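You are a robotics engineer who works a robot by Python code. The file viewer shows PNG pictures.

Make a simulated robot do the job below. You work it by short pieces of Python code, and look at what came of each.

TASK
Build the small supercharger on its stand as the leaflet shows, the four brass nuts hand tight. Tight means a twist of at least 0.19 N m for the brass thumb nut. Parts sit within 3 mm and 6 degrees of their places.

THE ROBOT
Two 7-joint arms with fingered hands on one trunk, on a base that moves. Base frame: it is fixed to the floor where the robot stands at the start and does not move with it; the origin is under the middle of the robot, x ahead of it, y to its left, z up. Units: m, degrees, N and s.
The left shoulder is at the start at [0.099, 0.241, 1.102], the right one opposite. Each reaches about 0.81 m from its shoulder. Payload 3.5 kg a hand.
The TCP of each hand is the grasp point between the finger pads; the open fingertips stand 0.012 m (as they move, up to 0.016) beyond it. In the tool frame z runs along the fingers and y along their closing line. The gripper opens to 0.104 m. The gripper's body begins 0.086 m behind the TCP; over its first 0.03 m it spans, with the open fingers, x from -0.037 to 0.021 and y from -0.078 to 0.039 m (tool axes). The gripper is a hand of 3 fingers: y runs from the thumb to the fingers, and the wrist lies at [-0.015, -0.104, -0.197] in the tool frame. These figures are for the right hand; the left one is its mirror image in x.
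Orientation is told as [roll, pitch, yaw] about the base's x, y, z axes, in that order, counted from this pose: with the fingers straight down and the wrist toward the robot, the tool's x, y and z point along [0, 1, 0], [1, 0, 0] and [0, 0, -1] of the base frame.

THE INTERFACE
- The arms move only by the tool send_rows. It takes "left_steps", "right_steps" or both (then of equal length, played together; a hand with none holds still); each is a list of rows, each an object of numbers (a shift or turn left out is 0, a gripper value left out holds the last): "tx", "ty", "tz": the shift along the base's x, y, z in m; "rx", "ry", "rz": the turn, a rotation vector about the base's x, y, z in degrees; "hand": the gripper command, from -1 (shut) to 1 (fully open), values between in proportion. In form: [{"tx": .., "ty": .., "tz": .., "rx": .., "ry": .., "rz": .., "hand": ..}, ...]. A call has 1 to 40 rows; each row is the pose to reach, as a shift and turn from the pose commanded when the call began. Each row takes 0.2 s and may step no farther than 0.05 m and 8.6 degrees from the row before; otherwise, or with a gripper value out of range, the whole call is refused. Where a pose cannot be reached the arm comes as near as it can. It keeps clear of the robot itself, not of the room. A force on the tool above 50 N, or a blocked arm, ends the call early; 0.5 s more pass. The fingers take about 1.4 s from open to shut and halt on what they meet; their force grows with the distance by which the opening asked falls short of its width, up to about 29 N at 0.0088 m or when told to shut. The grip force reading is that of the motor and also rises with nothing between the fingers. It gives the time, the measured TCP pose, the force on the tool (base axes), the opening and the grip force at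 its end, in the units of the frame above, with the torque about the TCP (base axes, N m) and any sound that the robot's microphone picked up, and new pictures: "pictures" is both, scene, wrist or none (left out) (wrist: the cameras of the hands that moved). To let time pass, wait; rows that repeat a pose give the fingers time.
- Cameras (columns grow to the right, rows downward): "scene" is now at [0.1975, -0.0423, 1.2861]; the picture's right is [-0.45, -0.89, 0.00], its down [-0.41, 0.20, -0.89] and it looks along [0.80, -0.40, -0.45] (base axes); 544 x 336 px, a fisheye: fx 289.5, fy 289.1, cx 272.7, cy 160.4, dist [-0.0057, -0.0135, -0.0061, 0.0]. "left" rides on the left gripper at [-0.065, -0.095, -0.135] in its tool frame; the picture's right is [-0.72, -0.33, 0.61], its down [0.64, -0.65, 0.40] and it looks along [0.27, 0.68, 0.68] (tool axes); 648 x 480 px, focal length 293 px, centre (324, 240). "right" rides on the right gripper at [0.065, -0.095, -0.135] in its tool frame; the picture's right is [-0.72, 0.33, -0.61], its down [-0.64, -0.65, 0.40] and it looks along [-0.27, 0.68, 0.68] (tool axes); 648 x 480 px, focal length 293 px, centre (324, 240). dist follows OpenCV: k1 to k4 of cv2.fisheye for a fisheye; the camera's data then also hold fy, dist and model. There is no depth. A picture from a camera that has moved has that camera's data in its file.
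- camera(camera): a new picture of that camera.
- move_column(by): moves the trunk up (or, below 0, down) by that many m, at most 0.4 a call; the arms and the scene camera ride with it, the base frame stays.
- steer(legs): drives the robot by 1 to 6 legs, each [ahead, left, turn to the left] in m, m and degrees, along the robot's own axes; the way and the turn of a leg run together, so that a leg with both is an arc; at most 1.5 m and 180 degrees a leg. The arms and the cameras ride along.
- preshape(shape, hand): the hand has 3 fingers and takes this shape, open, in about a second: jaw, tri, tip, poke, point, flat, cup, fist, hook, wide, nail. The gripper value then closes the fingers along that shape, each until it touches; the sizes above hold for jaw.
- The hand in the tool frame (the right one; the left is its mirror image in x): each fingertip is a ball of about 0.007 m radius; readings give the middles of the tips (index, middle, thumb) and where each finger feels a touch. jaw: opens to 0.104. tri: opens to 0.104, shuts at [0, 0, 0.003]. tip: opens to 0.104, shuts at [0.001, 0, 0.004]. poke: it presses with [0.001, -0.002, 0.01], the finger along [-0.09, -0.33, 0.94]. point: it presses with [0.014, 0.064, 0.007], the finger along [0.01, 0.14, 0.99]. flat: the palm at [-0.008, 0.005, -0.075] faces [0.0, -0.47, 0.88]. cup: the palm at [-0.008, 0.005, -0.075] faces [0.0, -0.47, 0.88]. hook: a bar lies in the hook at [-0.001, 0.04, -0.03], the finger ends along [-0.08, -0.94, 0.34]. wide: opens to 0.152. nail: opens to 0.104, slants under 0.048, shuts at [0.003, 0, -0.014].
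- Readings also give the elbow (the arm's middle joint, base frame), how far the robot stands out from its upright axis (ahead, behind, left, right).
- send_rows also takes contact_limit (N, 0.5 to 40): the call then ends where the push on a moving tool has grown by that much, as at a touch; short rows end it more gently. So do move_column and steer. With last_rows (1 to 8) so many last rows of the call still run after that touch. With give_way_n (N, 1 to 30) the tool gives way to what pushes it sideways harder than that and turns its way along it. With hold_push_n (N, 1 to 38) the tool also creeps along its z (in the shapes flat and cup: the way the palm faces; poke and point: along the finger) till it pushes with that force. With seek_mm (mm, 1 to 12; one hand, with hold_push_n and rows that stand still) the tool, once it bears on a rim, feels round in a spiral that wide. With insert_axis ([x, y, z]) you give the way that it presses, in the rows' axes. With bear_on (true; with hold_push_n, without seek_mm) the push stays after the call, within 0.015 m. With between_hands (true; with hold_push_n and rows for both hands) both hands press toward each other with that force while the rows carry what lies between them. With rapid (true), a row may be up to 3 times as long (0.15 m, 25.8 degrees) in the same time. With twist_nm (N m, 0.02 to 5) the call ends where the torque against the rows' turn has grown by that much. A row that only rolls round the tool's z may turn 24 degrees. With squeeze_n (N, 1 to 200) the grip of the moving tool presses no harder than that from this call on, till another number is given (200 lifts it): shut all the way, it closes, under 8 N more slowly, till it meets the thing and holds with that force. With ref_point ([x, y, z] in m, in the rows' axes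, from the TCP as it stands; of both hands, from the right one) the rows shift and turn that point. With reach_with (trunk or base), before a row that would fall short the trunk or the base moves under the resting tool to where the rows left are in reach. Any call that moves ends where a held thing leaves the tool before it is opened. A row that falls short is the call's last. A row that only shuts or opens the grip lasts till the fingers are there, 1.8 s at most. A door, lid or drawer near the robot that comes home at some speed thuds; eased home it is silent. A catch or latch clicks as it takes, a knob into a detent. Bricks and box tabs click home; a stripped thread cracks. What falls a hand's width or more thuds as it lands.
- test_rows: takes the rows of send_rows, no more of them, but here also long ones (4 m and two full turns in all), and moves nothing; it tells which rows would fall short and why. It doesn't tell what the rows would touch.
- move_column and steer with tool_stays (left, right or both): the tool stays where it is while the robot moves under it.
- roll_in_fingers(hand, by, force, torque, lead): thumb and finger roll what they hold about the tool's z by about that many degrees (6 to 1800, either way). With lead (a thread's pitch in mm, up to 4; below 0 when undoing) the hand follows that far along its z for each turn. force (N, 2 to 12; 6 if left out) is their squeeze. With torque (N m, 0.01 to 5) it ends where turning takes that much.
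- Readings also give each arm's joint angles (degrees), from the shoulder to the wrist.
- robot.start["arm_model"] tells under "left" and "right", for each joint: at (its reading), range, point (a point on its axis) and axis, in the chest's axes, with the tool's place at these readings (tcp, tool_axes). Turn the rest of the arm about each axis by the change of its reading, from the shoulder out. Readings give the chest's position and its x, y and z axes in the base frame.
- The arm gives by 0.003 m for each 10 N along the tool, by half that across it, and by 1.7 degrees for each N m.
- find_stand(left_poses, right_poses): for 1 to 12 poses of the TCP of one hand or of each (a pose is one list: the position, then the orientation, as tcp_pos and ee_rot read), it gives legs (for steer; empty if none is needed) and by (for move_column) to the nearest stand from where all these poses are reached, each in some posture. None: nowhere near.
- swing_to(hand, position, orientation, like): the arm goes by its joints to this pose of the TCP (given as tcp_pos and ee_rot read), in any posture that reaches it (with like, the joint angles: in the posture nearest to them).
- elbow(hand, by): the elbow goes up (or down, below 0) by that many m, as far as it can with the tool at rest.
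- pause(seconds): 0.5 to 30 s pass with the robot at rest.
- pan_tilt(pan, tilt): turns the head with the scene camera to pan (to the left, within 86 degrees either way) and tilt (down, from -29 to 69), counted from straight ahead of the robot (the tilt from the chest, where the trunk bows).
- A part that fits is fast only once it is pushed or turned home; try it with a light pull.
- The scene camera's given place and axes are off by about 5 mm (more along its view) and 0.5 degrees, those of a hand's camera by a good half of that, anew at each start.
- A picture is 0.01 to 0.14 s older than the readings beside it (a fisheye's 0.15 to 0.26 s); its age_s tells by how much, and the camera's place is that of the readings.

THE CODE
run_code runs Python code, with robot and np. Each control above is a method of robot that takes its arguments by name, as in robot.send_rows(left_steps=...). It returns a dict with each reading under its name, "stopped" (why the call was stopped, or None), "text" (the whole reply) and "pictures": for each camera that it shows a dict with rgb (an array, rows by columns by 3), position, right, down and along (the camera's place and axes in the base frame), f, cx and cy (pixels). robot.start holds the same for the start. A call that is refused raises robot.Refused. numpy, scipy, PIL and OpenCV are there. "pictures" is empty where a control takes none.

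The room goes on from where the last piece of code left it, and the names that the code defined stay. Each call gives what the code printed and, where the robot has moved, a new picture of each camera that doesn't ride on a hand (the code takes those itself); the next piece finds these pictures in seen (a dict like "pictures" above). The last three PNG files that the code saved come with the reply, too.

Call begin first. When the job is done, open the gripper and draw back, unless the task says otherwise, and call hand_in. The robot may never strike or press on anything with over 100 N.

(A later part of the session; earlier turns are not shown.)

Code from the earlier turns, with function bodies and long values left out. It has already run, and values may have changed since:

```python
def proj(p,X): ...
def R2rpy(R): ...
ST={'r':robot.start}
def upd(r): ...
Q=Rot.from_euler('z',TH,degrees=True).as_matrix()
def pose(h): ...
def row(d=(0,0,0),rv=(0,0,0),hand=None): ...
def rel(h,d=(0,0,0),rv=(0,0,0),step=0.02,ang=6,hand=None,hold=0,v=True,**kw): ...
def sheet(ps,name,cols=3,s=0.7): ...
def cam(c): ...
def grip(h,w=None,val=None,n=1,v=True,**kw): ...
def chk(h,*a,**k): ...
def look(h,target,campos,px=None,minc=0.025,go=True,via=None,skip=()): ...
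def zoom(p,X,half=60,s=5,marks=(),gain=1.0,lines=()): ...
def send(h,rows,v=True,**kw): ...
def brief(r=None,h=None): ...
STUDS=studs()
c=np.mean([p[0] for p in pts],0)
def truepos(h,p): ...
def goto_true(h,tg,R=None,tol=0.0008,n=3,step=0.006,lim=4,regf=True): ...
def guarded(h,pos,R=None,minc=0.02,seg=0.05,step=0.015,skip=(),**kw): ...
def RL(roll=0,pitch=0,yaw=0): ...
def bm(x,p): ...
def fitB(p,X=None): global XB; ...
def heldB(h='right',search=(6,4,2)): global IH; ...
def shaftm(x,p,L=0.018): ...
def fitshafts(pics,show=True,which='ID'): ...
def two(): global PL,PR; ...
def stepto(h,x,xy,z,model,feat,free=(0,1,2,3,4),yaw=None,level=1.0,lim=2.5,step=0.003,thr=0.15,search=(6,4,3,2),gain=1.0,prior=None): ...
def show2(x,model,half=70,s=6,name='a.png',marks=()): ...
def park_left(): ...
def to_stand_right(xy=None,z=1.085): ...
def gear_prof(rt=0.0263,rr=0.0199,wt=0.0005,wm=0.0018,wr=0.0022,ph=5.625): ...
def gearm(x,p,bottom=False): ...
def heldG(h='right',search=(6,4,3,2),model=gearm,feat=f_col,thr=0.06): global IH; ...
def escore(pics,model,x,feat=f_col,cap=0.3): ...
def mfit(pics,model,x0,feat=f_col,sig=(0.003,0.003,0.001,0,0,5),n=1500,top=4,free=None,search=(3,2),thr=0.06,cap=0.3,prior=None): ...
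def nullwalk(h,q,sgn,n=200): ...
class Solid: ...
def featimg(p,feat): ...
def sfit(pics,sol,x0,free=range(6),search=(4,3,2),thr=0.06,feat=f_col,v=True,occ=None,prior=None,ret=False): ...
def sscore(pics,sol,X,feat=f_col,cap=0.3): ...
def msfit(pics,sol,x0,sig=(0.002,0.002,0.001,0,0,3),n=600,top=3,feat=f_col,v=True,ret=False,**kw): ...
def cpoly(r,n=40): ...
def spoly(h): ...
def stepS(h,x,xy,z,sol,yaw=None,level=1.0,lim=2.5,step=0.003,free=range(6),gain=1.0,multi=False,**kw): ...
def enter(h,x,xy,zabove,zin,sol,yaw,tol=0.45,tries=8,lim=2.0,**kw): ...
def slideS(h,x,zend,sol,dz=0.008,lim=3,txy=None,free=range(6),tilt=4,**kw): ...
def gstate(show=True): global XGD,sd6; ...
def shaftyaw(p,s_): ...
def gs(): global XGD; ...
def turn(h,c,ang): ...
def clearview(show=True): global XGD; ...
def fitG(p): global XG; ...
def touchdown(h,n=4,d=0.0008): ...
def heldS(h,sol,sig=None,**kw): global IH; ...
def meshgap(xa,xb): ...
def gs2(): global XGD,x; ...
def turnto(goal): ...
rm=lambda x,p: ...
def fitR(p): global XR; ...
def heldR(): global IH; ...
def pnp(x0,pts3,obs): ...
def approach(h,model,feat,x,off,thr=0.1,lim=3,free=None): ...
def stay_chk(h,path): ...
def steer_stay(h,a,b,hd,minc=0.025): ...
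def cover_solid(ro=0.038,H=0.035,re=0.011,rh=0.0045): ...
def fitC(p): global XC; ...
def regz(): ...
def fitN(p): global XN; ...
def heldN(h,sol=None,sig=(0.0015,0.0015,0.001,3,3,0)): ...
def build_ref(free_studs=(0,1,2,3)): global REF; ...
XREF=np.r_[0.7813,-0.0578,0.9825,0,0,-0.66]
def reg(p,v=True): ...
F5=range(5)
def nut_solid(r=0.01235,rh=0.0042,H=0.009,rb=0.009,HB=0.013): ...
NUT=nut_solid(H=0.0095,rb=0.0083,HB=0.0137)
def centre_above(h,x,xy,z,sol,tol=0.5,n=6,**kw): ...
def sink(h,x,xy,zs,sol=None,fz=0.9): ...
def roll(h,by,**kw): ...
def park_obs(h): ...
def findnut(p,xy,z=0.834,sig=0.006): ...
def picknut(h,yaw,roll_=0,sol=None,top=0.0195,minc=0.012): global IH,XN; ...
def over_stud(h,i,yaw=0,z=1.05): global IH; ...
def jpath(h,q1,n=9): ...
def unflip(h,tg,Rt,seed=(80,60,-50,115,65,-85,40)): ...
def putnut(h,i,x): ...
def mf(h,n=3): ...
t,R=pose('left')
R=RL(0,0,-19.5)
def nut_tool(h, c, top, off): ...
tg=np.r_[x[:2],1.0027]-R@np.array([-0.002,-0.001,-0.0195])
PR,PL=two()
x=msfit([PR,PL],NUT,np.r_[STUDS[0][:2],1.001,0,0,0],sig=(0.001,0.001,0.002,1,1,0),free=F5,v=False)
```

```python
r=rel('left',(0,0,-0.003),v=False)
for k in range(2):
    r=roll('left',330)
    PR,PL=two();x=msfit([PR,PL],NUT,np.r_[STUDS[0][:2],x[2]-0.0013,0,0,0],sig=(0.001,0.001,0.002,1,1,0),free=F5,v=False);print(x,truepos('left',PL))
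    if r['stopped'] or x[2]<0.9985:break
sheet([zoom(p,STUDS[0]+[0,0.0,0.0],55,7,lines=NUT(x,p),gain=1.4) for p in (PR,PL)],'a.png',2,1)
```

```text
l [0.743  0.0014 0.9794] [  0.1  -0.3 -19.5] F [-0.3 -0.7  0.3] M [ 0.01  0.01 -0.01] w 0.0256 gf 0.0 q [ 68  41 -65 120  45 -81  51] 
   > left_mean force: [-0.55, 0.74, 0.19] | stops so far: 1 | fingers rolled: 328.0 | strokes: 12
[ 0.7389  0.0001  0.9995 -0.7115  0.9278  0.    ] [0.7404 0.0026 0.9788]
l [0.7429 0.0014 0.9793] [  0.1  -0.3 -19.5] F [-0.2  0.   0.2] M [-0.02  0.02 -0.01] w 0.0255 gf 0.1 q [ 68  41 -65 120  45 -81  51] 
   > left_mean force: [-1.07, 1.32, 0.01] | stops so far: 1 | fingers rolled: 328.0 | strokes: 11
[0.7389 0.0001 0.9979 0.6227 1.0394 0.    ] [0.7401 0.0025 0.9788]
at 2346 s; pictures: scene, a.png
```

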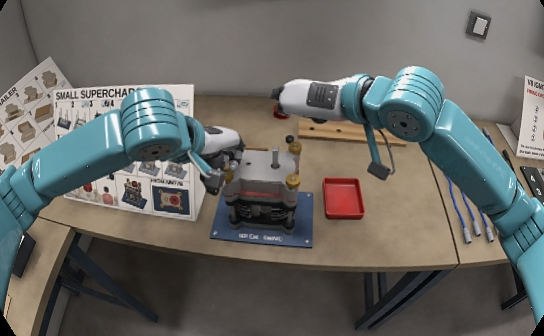

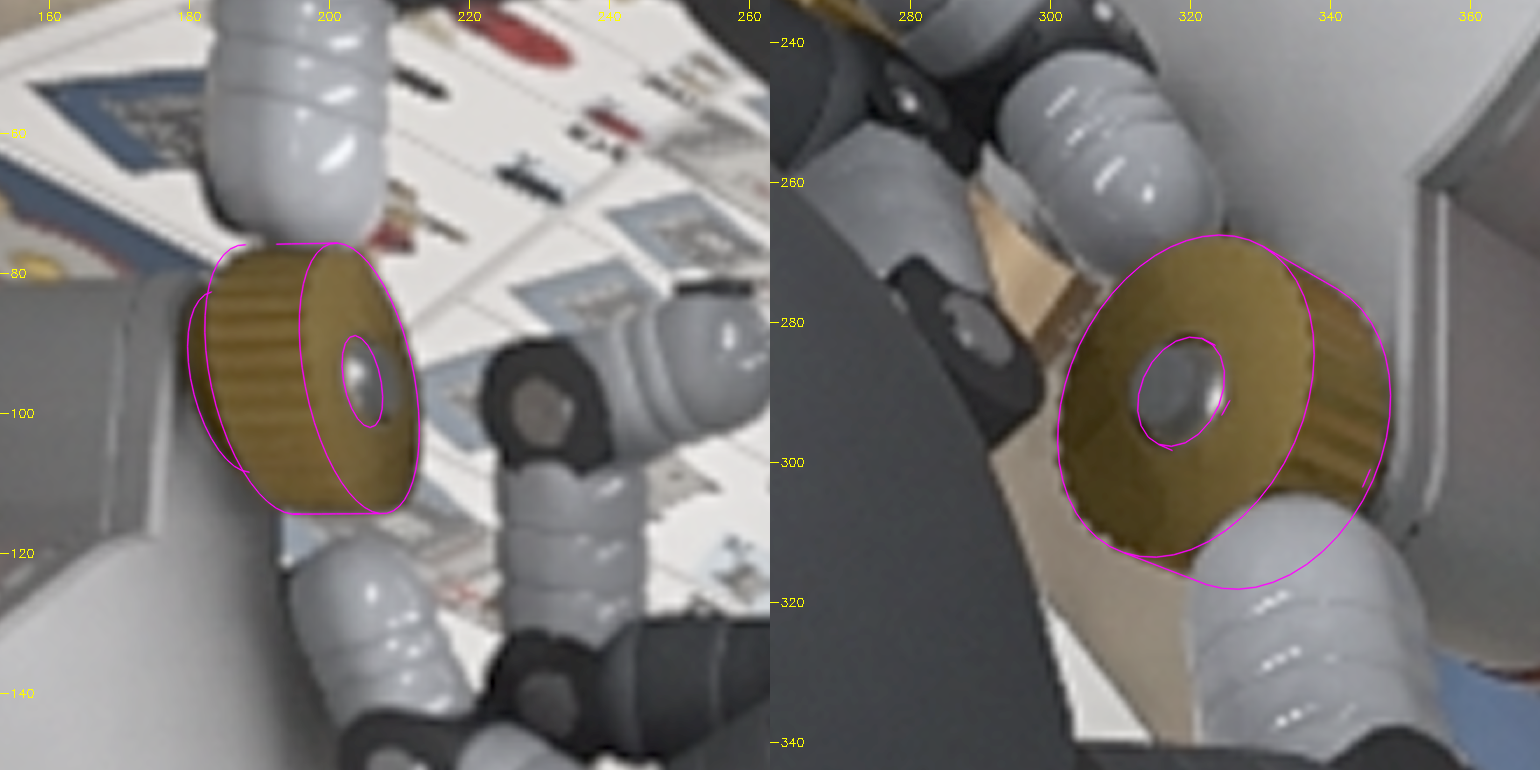

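```python
r=rel('left',(0,0,-0.0008),v=False)
for k in range(2):
    r=roll('left',200)
    PR,PL=two();x=msfit([PR,PL],NUT,np.r_[STUDS[0][:2],x[2]-0.0005,0,0,0],sig=(0.001,0.001,0.001,1,1,0),free=F5,v=False);print(x,truepos('left',PL))
    if r['stopped'] :break
sheet([zoom(p,STUDS[0]+[0,0.0,0.0],55,7,lines=NUT(x,p),gain=1.4) for p in (PR,PL)],'a.png',2,1)
```

```text
l [0.7417 0.0018 0.9799] [  0.2  -0.4 -19.5] F [-0.1  2.6 -0.5] M [-0.03 -0.03 -0.03] w 0.018 gf 0.2 q [ 68  42 -65 120  44 -81  51] STOP it turns too hard, or the strokes slip, at about 0.36 N m
   > left_mean force: [-0.63, 0.66, 0.5] | left_touch: [-, -, [0.0011, -0.0122, -0.0137]] | stops so far: 1 | fingers rolled: 98.0 | strokes: 3
[0.7389 0.0003 0.9973 0.656  1.0073 0.    ] [0.7405 0.0046 0.9782]
at 2356 s; pictures: scene, a.png
```

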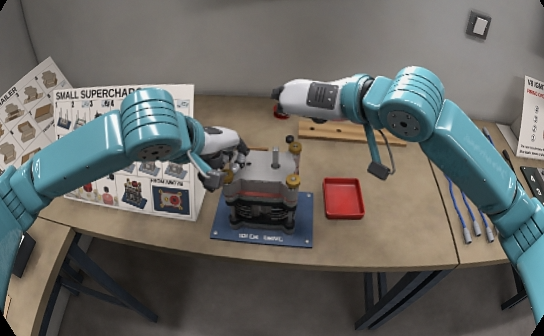

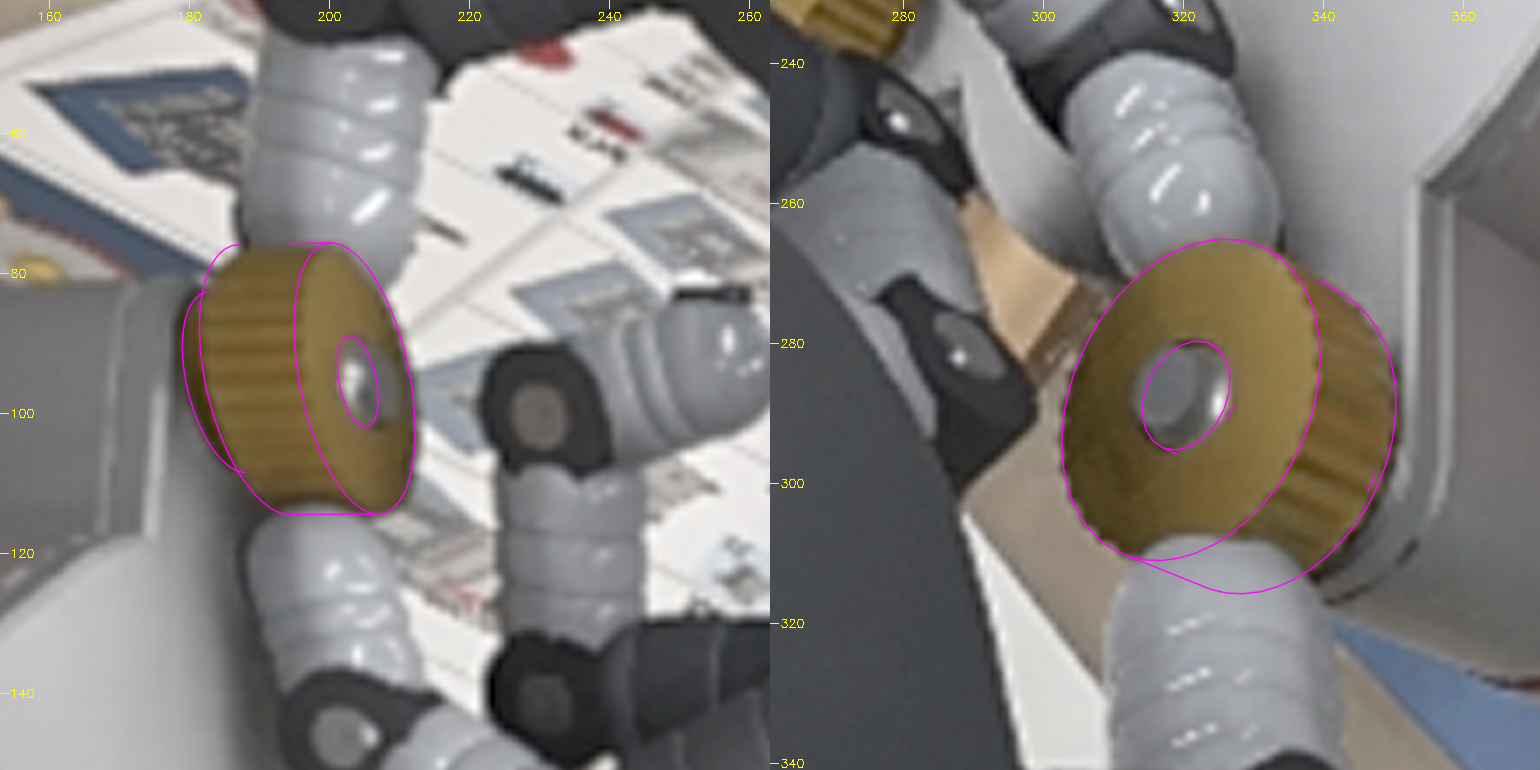

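```python
def wrench(h,n=4):
    Fs=[];Ms=[]
    for i in range(n):
        r=send(h,[row()],v=False);Fs.append(Q.T@np.array(r[h+'_wrist_force']));Ms.append(Q.T@np.array(r[h+'_moment']))
    return np.mean(Fs,0),np.mean(Ms,0)
def jaw_on_nut(h,i,yaw,zt=0.9965):
    s=1 if h=='right' else -1;R=RL(0,0,yaw);off=np.array([-0.002*s,0.0005,0])
    tg=np.r_[STUDS[i][:2],zt]-R@off
    t=pose(h)[0]
    guarded(h,np.r_[tg[:2],1.035],R,minc=0.004,step=0.012)
    goto_true(h,tg+[0,0,0.02],R,tol=0.001,n=2,step=0.005,lim=4)
    goto_true(h,tg,R,tol=0.0009,n=3,step=0.003,lim=3)
    p=reg(cam(h),v=False);print('true',truepos(h,p),'tg',tg,ST['r'].get(h+'_touch'))
    return p
grip('left',0.036,v=False)
r=rel('left',(0,0,0.055),step=0.008,contact_limit=4)
upd(robot.preshape(shape='jaw',hand='left'));grip('left',0.038)
p=jaw_on_nut('left',0,15)
PR,PL=two();xn=np.r_[STUDS[0][:2],0.9973,0,0,0]
sheet([zoom(p,STUDS[0]+[0,0.0,0.0],65,6,lines=NUT(xn,p),gain=1.4) for p in (PR,PL)],'a.png',2,1)
```

```text
l [0.7432 0.001  1.0345] [  0.1  -0.3 -19.6] F [ 0.7  1.2 -0.2] M [ 0.   -0.01 -0.04] w 0.0358 gf 0.2 q [ 74  40 -61 121  52 -87  50] 
   > left joints allow a turn about the tool's z of: [200.0, -130.0] | stops so far: 1
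w 0.0382 gf 0.1 tips [[-0.0068, 0.0259, 0.0042], [0.0102, 0.0256, 0.0039], [-0.0011, -0.026, 0.0033]] {}
l [ 0.7374 -0.0009  1.0341] [-0.1  0.1 15.2] F [-0.3  0.1  0.5] M [-0.01 -0.    0.01] w 0.04 gf 0.0 q [  81   31  -71  119   45 -109   89] 
   clear [(0.023, 'studs', 'fing'), (0.051, 'other', 'cam')]
  goto err [-0.1  1.3 -0.5] 1
  goto err [-0.1 -0.9 -0.8] 1
true [ 0.7397 -0.0005  0.9973] tg [ 0.7396 -0.0014  0.9965] None
at 2368 s; pictures: scene, a.png
```

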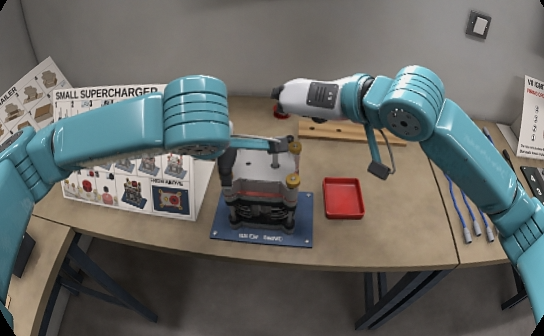

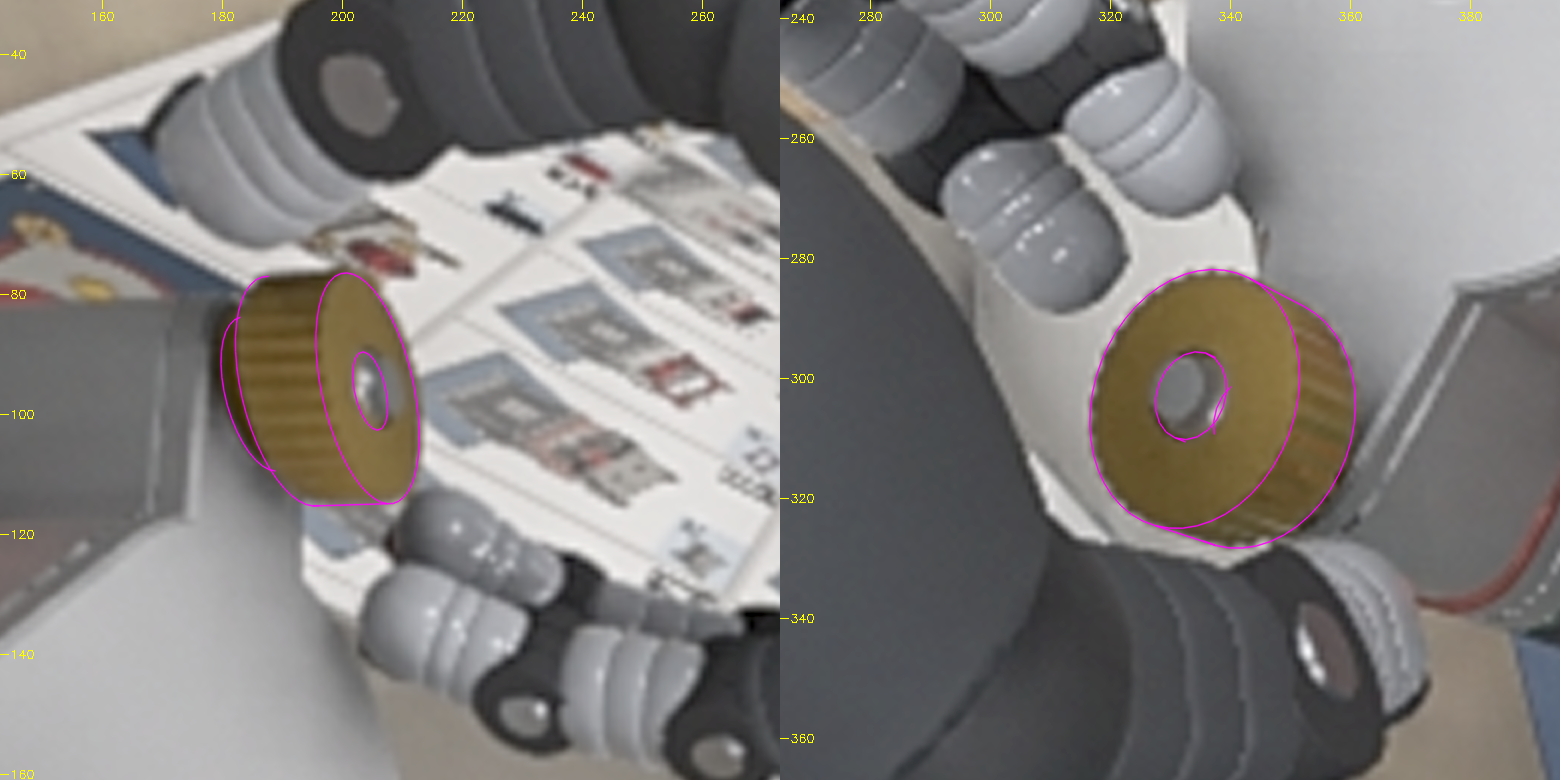

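```python
F0,M0=wrench('left',6);print(F0,M0)
grip('left',val=-1,n=2,squeeze_n=22)
F1,M1=wrench('left',4);print(F1-F0,M1-M0);brief(h='left')
PR,PL=two()
sheet([zoom(p,STUDS[0]+[0,0.0,0.0],65,6,lines=NUT(xn,p),gain=1.4) for p in (PR,PL)],'a.png',2,1)
```

```text
[ 0.013   0.1263 -0.3   ] [0.0064 0.002  0.0033]
w 0.0173 gf 15.5 tips [[-0.0064, 0.0121, 0.0028], [0.0119, 0.0138, 0.0043], [-0.0007, -0.0182, 0.0015]] {'left_touch': [[-0.0035, 0.0081, 0.0031], [0.01, 0.0075, 0.0045], [0.0008, -0.0133, 0.0021]]}
[ 0.0069 -1.1151 -0.2   ] [-0.0222 -0.0017  0.0242]
l [ 0.7412 -0.0016  0.9973] [ 0.1  0.1 15.1] F [ 0.9 -1.5 -0.6] M [-0.02  0.    0.06] w 0.0168 gf 16.0 q [  81   32  -77  119   43 -104   91]
at 2373 s; pictures: scene, a.png
```

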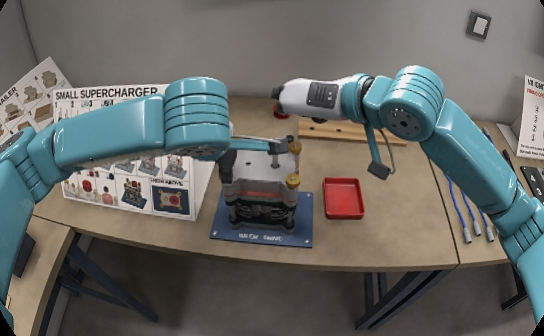

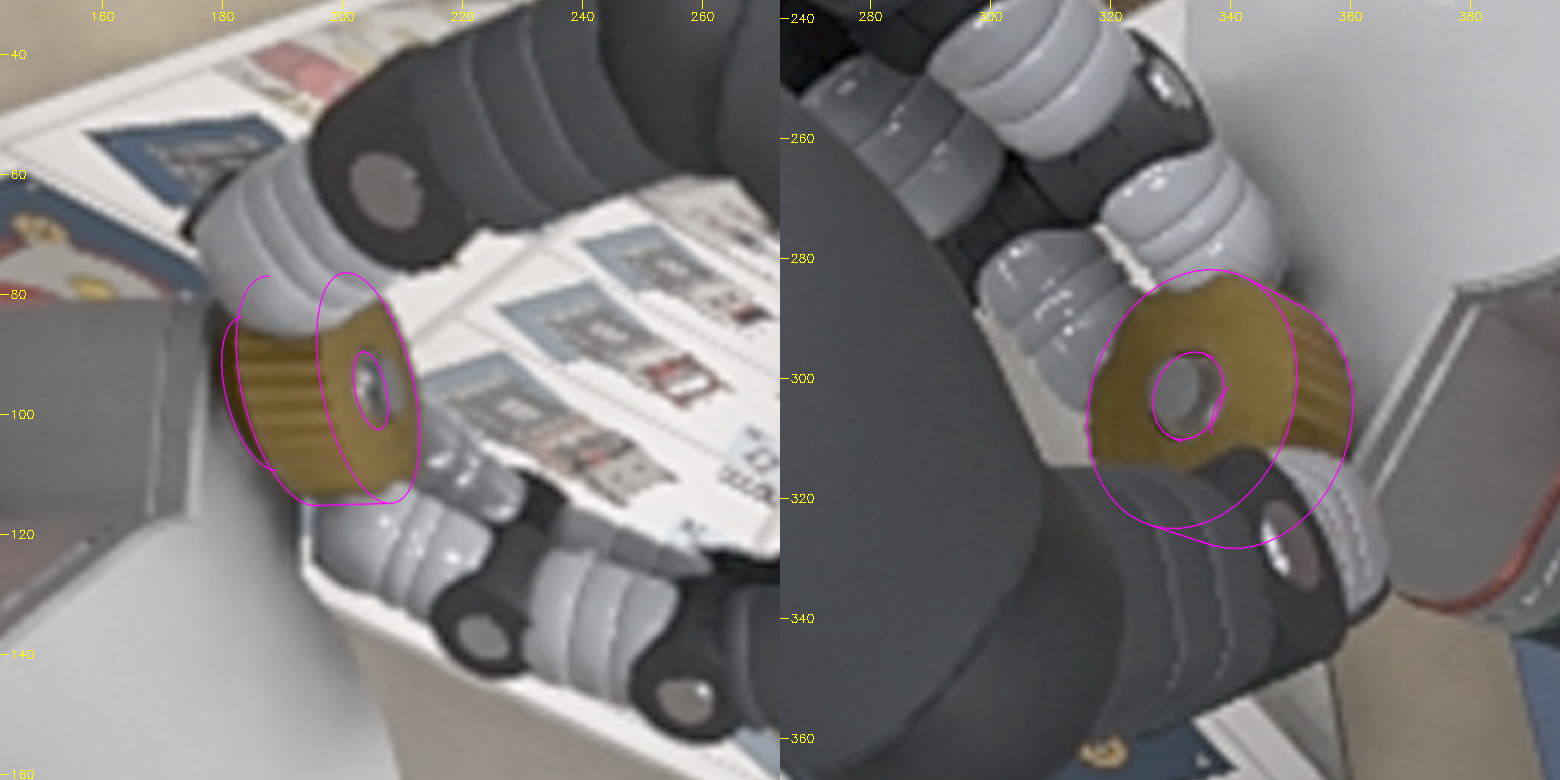

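```python
def axis_now(h,i):
    p=reg(cam(h),v=False);return STUDS[i]+(pose(h)[0]-truepos(h,p))
def tighten(h,i,tgt=0.27,maxdeg=48,st=4,F0=0,M0=0):
    c=axis_now(h,i);y0=R2rpy(pose(h)[1])[2];out=[]
    for k in range(int(maxdeg/st)):
        t,R=pose(h)
        r=rel(h,(0,0,0),(0,0,-st),ang=2,hold=1,ref_point=np.r_[c[:2]-t[:2],0],v=False,twist_nm=0.3)
        F,M=wrench(h,4);F=F-F0;M=M-M0;t,R=pose(h);Mz=M[2]+np.cross(np.r_[t[:2]-c[:2],0],F)[2];out.append(Mz)
        print(round(R2rpy(R)[2]-y0,1),'Mz %.3f'%Mz,F.round(1),M.round(2),ST['r'][h+'_width'],ST['r'][h+'_finger_force'],np.round(np.array(ST['r'][h+'_fingertips'])[:,[0,2]]*1000,1).tolist())
        if Mz>tgt or r['stopped'] or np.linalg.norm(F)>15 or ST['r'][h+'_finger_force']<5:break
    return out
o=tighten('left',0,maxdeg=24,F0=F0,M0=M0)
```

```text
-3.8 Mz 0.113 [-0.7 -2.  -0. ] [-0.02 -0.    0.11] 0.0151 21.9 [[-7.3, 3.8], [11.7, 3.6], [-0.9, 2.1]]
-7.4 Mz 0.129 [-0.3 -3.4  0.3] [-0.01 -0.01  0.13] 0.0152 21.8 [[-7.7, 3.6], [11.7, 3.6], [0.0, 2.4]]
-11.7 Mz 0.092 [-0.1 -4.8  0.7] [-0.02 -0.02  0.09] 0.0146 21.9 [[-4.6, 3.7], [11.7, 3.6], [0.0, 2.4]]
-15.5 Mz 0.064 [ 0.1 -1.1  0.2] [-0.03 -0.03  0.06] 0.0141 22.1 [[-5.5, 3.8], [11.5, 4.0], [5.9, 2.1]]
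-19.8 Mz -0.051 [1.4 2.9 0.3] [-0.01 -0.   -0.05] 0.0149 22.2 [[-4.6, 4.0], [10.6, 3.1], [1.7, 2.1]]
-23.9 Mz -0.053 [0.5 3.4 0.7] [-0.02 -0.03 -0.05] 0.0145 22.1 [[-4.6, 4.0], [11.5, 3.7], [-0.1, 1.8]]
at 2386 s; pictures: scene
```

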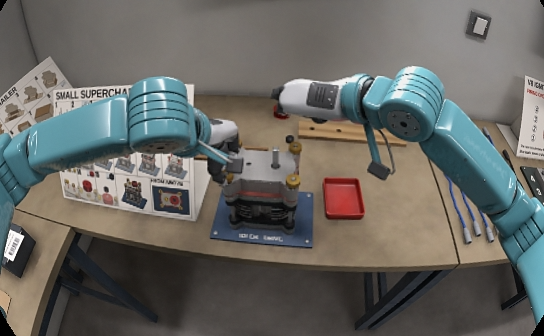

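```python
PR0,PL0=PR,PL
PR,PL=two();x=msfit([PR,PL],NUT,xn,sig=(0.001,0.001,0.001,1,1,0),free=F5,v=False);print(x)
print(ST['r']['text'])
sheet([zoom(p,STUDS[0]+[0,0.0,0.0],45,9,gain=1.5) for p in (PR0,PR,PL0,PL)],'a.png',2,0.9)
```

```text
[ 0.739  -0.0004  0.9977  0.635   3.491   0.    ]
time: 2385.6
left_tcp_pos: [0.7069, -0.2204, 0.9979]
left_ee_rot: [-0.1, -0.1, -26.1]
left_wrist_force: [0.9, 2.8, 0.6]
left_mean force: [1.54, 3.54, -0.04]
left_moment: [-0.02, -0.04, -0.03]
left_width: 0.0145
left_finger_force: 22.1
left_shape: jaw
left_fingertips: [[-0.0046, 0.0147, 0.004], [0.0115, 0.0102, 0.0037], [-0.0001, -0.0173, 0.0018]]
left_touch: [[-0.0049, 0.0099, 0.0039], [0.0085, 0.0057, 0.0021], [-0.0005, -0.0134, 0.0014]]
left_joint angles: [81.0, 40.7, -77.4, 121.7, 46.5, -84.7, 69.0]
left_elbow: [0.6188, 0.1194, 1.1627]
right_tcp_pos: [0.7521, -0.3508, 1.0811]
right_ee_rot: [-46.0, -14.5, 72.4]
right_wrist_force: [-0.8, -0.3, -0.1]
right_mean force: [0.03, 0.13, -0.3]
right_moment: [0.02, 0.02, 0.01]
right_width: 0.0039
right_finger_force: 0.0
right_shape: jaw
right_fingertips: [[0.0063, 0.0095, 0.0039], [-0.0113, 0.0104, 0.0039], [-0.0001, -0.011, 0.003]]
right_joint angles: [64.6, 26.9, -54.3, 108.8, 47.1, -51.3, -29.5]
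right_elbow: [0.4013, -0.6227, 1.0865]
left joints allow a turn about the tool's z of: [200.0, -90.0]
trunk travel left (down, up): [-0.317, 0.437]
robot x, y, heading: [0.2092, -0.1935, -16.8]
stands out: [0.585, 0.24, 0.483, 0.427]
chest position: [0.2517, -0.205, 1.2215]
chest axes: [[0.9505, -0.2889, -0.1146], [0.2907, 0.9568, -0.0004], [0.1097, -0.0329, 0.9934]]
head pan, tilt: [5.1, 45.0]
stops so far: 1
at 2386 s; pictures: a.png
```

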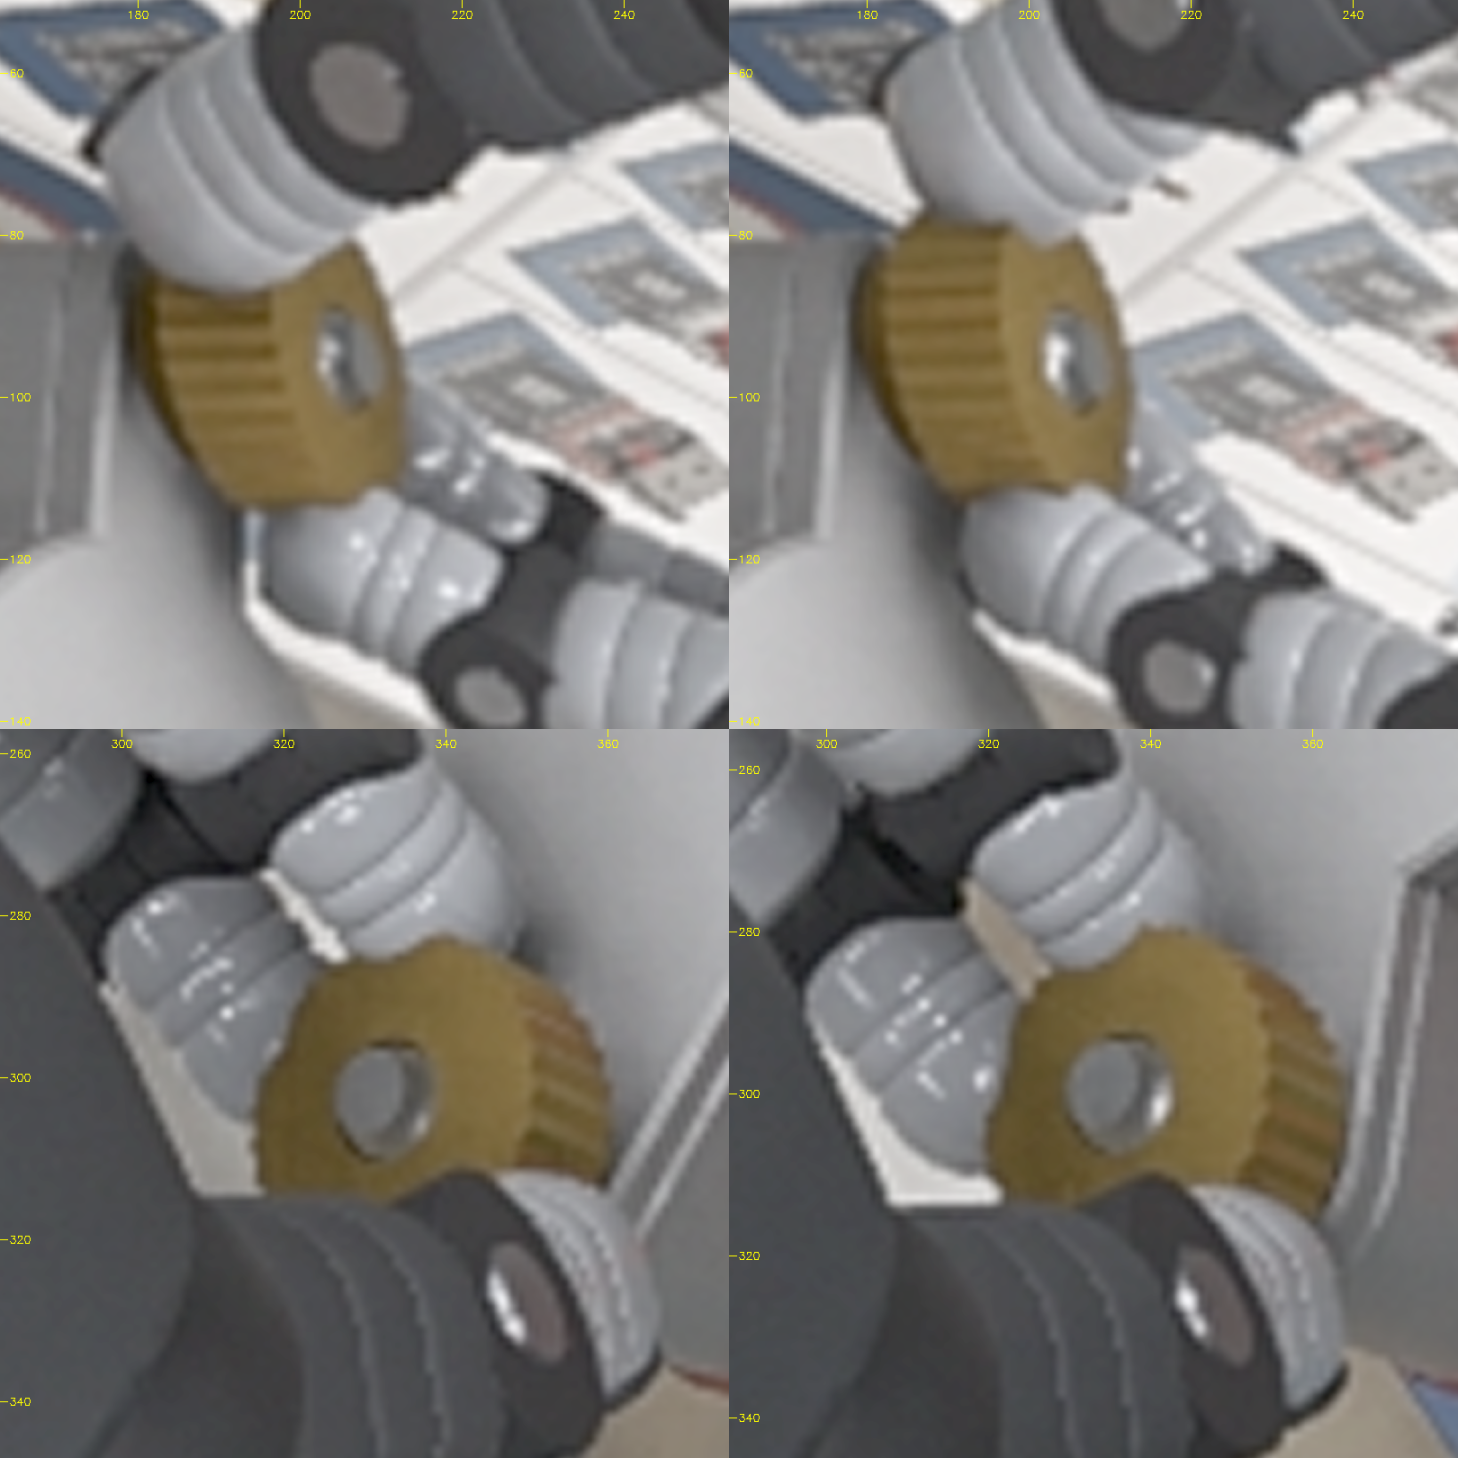

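```python
def knurl(p,i,top=0.9973,rng=None):
    c=STUDS[i];d=p['position']-c;a0=np.degrees(np.arctan2(d[1],d[0]));A=np.arange(round(a0)-55,round(a0)+55,0.5) if rng is None else rng
    from scipy.ndimage import map_coordinates
    g=p['rgb'].astype(float).mean(2);S=[]
    for z in np.linspace(top-0.0075,top-0.002,6):
        P=np.c_[c[0]+0.012*np.cos(np.radians(A)),c[1]+0.012*np.sin(np.radians(A)),np.full(len(A),z)];uv=np.array([proj(p,X)[:2] for X in P])
        S.append(map_coordinates(g,[uv[:,1],uv[:,0]],order=3))
    return A,np.mean(S,0)
import matplotlib;matplotlib.use('Agg');import matplotlib.pyplot as plt
grip('left',0.036,v=False)
PR,PL=two();K=[knurl(PR0,0),knurl(PR,0)]
c=axis_now('left',0);r=turn('left',c,24);brief(h='left')
F0,M0=wrench('left',4)
grip('left',val=-1,n=3,squeeze_n=200);F1,M1=wrench('left',2);print(F1-F0,M1-M0)
t,R=pose('left')
r=rel('left',(0,0,0),(0,0,-40),ang=4,hold=0,ref_point=np.r_[c[:2]-t[:2],0],twist_nm=0.28);print(r['left_fingertips'])
print(wrench('left',2))
grip('left',0.036,v=False)
PR,PL=two();K.append(knurl(PR,0))
plt.figure(figsize=(12,4));[plt.plot(*k,label=str(j)) for j,k in enumerate(K)];plt.legend();plt.grid();plt.savefig('a.png');plt.close()
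```

```text
Traceback (most recent call last):
  File "code290", line 9, in <module>
    import matplotlib;matplotlib.use('Agg');import matplotlib.pyplot as plt
    ^^^^^^^^^^^^^^^^^
ModuleNotFoundError: No module named 'matplotlib'
at 2386 s; pictures: none, as the robot has not moved
```

```python
def kphase(p,i,per=None,**kw):
    A,S=knurl(p,i,**kw);from scipy.ndimage import gaussian_filter1d as gf
    S=S-gf(S,12);w=np.hanning(len(A))
    ns=[per] if per else range(16,48)
    Z=[(abs(z),n,np.degrees(np.angle(z))/n) for n in ns for z in [np.sum(w*S*np.exp(1j*n*np.radians(A)))/w.sum()]]
    return np.round(max(Z),2)
grip('left',0.036,v=False)
PR,PL=two();print(kphase(PR0,0),kphase(PR,0))
c=axis_now('left',0);r=turn('left',c,24);brief(h='left')
PR,PL=two();print(kphase(PR,0))
F0,M0=wrench('left',4)
grip('left',val=-1,n=3,squeeze_n=200);F1,M1=wrench('left',2);print(F1-F0,M1-M0)
PR,PL=two();print(kphase(PR,0))
t,R=pose('left')
r=rel('left',(0,0,0),(0,0,-40),ang=4,hold=0,ref_point=np.r_[c[:2]-t[:2],0],twist_nm=0.28);print(r['left_fingertips'])
print(wrench('left',2))
PR,PL=two();print(kphase(PR,0))
```

```text
[ 3.22 30.    2.11] [ 2.65 29.   -5.49]
l [ 0.7424 -0.0012  0.9978] [-0.4  0.  15.3] F [-1.  -0.1  0.4] M [ 0.    0.   -0.01] w 0.035 gf 0.1 q [  81   32  -78  119   42 -103   92] 
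[ 3.53 29.   -5.38]
w 0.0131 gf 29.0 tips [[-0.008, 0.0095, 0.0032], [0.0105, 0.0126, 0.0032], [-0.0021, -0.0165, 0.0021]] {'left_touch': [[-0.0062, 0.0064, 0.0032], [0.0096, 0.0085, 0.0032], [-0.0001, -0.0124, 0.0025]]}
[-0.0838 -1.8328 -0.425 ] [ 0.0481 -0.0452  0.01  ]
[ 3.37 27.    2.9 ]
l [ 0.738  -0.0085  0.9955] [ -0.7  -0.4 -25. ] F [ -1.8 -14.8  -0.2] M [-0.04 -0.05 -0.12] w 0.0037 gf 29.4 q [ 80  44 -77 120  53 -72  52] 
   > left_touch: [[-0.0029, 0.0008, 0.0043], [0.0124, 0.0086, 0.0036], [-0.0027, -0.0074, 0.0034]] | left joints allow a turn about the tool's z of: [180.0, -110.0] | stops so far: 1
[[-0.0047, 0.0, 0.0021], [0.0116, 0.0099, 0.004], [-0.006, -0.0069, 0.0018]]
(array([ -1.4761, -15.4373,   0.25  ]), array([-0.0693, -0.0635, -0.135 ]))
[ 1.16 16.    1.58]
at 2399 s; pictures: scene
```

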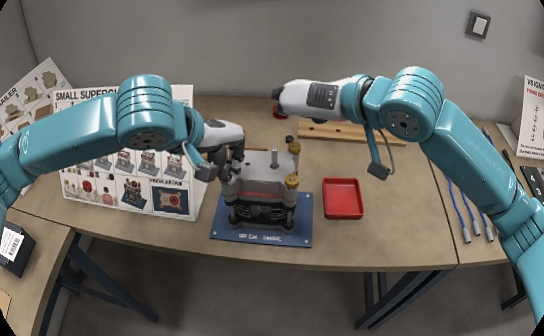

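```python
ims=[zoom(p,STUDS[0]+[0,0.0,0.0],55,7,gain=1.5) for p in (PR,PL)]
grip('left',0.038);brief(h='left')
PR,PL=two();x=msfit([PR,PL],NUT,xn,sig=(0.001,0.001,0.001,1,1,0),free=F5,v=False);print(x,kphase(PR,0),kphase(PR,0,per=29),kphase(PR,0,per=30),kphase(PR,0,per=28))
ims+=[zoom(p,STUDS[0]+[0,0.0,0.0],55,7,gain=1.5) for p in (PR,PL)]
sheet(ims,'a.png',2,0.9)
```

```text
w 0.039 gf 0.1 tips [[-0.0055, 0.0258, 0.0039], [0.011, 0.0255, 0.0042], [0.0015, -0.028, 0.0033]] {}
l [ 0.7374 -0.0087  0.9961] [ -0.6  -0.5 -25.6] F [-0.2  0.3 -1.1] M [-0.01 -0.   -0.01] w 0.039 gf 0.1 q [ 80  44 -77 120  53 -72  51] 
[ 0.7388  0.0006  0.9977 -0.0661  0.8934  0.    ] [ 1.4  25.    2.84] [ 0.41 29.   -2.4 ] [ 0.63 30.    4.22] [ 0.72 28.    3.13]
at 2401 s; pictures: scene, a.png
```

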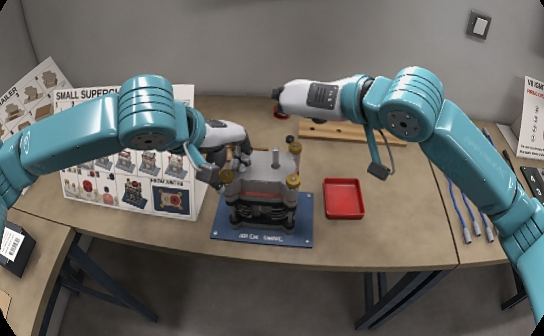

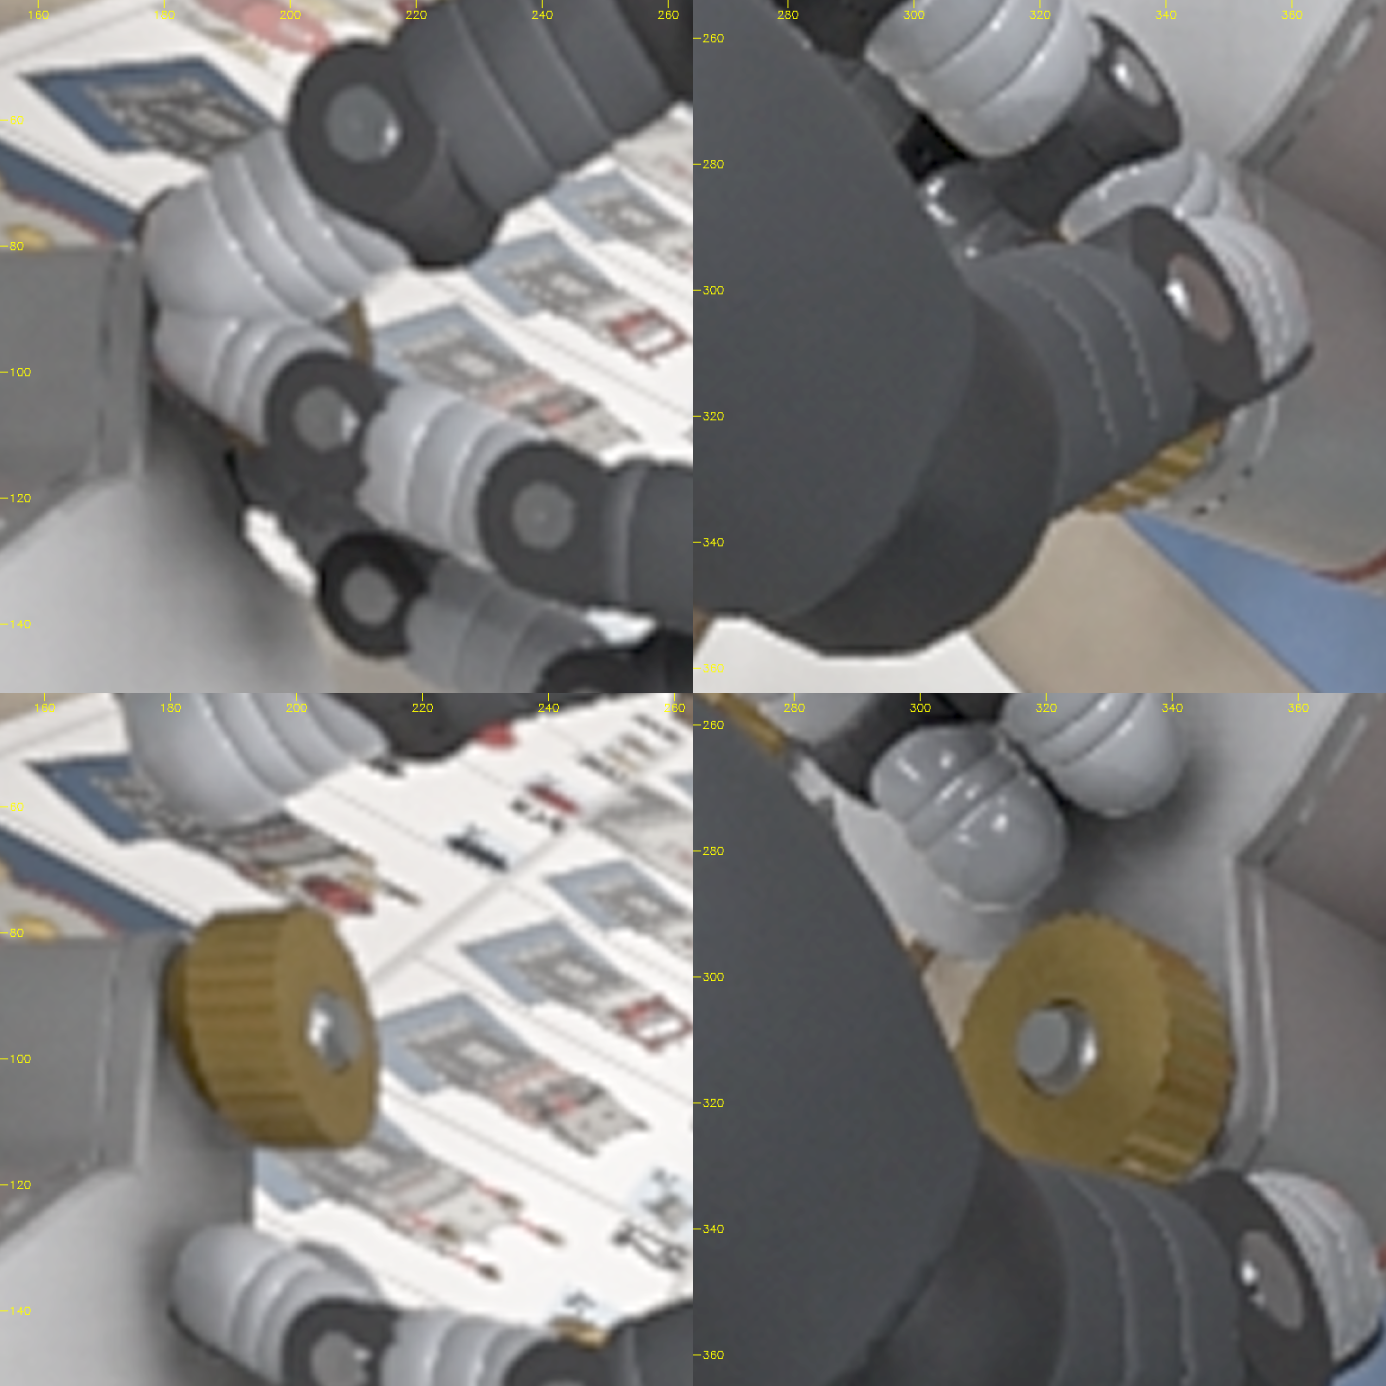

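```python
from scipy.ndimage import map_coordinates,gaussian_filter1d
def kn(p,c,n=30,span=40,mid=None,ret=False):
    "knurl phase (deg, ccw +) of a nut with top centre c in picture p"
    d=p['position']-c[:3];a0=np.degrees(np.arctan2(d[1],d[0])) if mid is None else mid;A=np.arange(a0-span,a0+span,0.5)
    g=p['rgb'].astype(float).mean(2);S=[]
    for z in np.linspace(c[2]-0.0075,c[2]-0.0025,6):
        P=np.c_[c[0]+0.012*np.cos(np.radians(A)),c[1]+0.012*np.sin(np.radians(A)),np.full(len(A),z)];uv=np.array([proj(p,X)[:2] for X in P])
        S.append(map_coordinates(g,[uv[:,1],uv[:,0]],order=3))
    S=np.mean(S,0);S=S-gaussian_filter1d(S,12);w=np.hanning(len(A));z=np.sum(w*S*np.exp(1j*n*np.radians(A)))/w.sum()
    return round(abs(z),2),round(np.degrees(np.angle(z))/n,1)
R=RL(0,0,15)
r=rel('left',(0.002,0.006,0.001),v=False,step=0.003)
r=rel('left',(0,0,0),(0,0,40),ang=6,contact_limit=5);
def nut_in_tool(h,i):
    p=cam(h);t,R=pose(h);x=msfit([p],NUT,np.r_[STUDS[i][:2]+[0.001,0],0.9975,0,0,0],sig=(0.003,0.003,0.002,0,0,0),n=1500,free=[0,1,2],v=False);return p,x,R.T@(x[:3]-t)
p,xl,it=nut_in_tool('left',0);print(xl,it)
pr=cam('right');xr=msfit([pr],NUT,np.r_[STUDS[0][:2],0.9975,0,0,0],sig=(0.003,0.003,0.002,0,0,0),n=1500,free=[0,1,2],v=False);print(xr)
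for n in (24,26,28,30,32,36): print(n,kn(p,xl,n),kn(pr,xr,n))
sheet([zoom(pr,xr[:3],40,9,lines=NUT(xr,pr),gain=1.5),zoom(p,xl[:3],40,9,lines=NUT(xl,p),gain=1.5)],'a.png',2,1)
```

```text
l [0.7422 0.0038 0.9977] [-0.3  0.  15.4] F [-0.9  0.1  0.2] M [0.02 0.01 0.02] w 0.0391 gf 0.0 q [  80   33  -77  119   42 -103   91] 
   > left joints allow a turn about the tool's z of: [230.0, -70.0] | stops so far: 1
[0.7404 0.0009 0.9967 0.     0.     0.    ] [-0.0023 -0.0024  0.001 ]
[ 0.7386 -0.0009  0.9983  0.      0.      0.    ]
24 (np.float64(1.41), np.float64(-0.2)) (np.float64(1.36), np.float64(-5.9))
26 (np.float64(2.56), np.float64(3.7)) (np.float64(2.63), np.float64(0.4))
28 (np.float64(3.27), np.float64(-5.8)) (np.float64(3.62), np.float64(5.7))
30 (np.float64(3.16), np.float64(-2.1)) (np.float64(3.86), np.float64(-1.7))
32 (np.float64(2.28), np.float64(1.2)) (np.float64(3.23), np.float64(3.0))
36 (np.float64(0.28), np.float64(-1.8)) (np.float64(0.83), np.float64(1.1))
at 2404 s; pictures: scene, a.png
```

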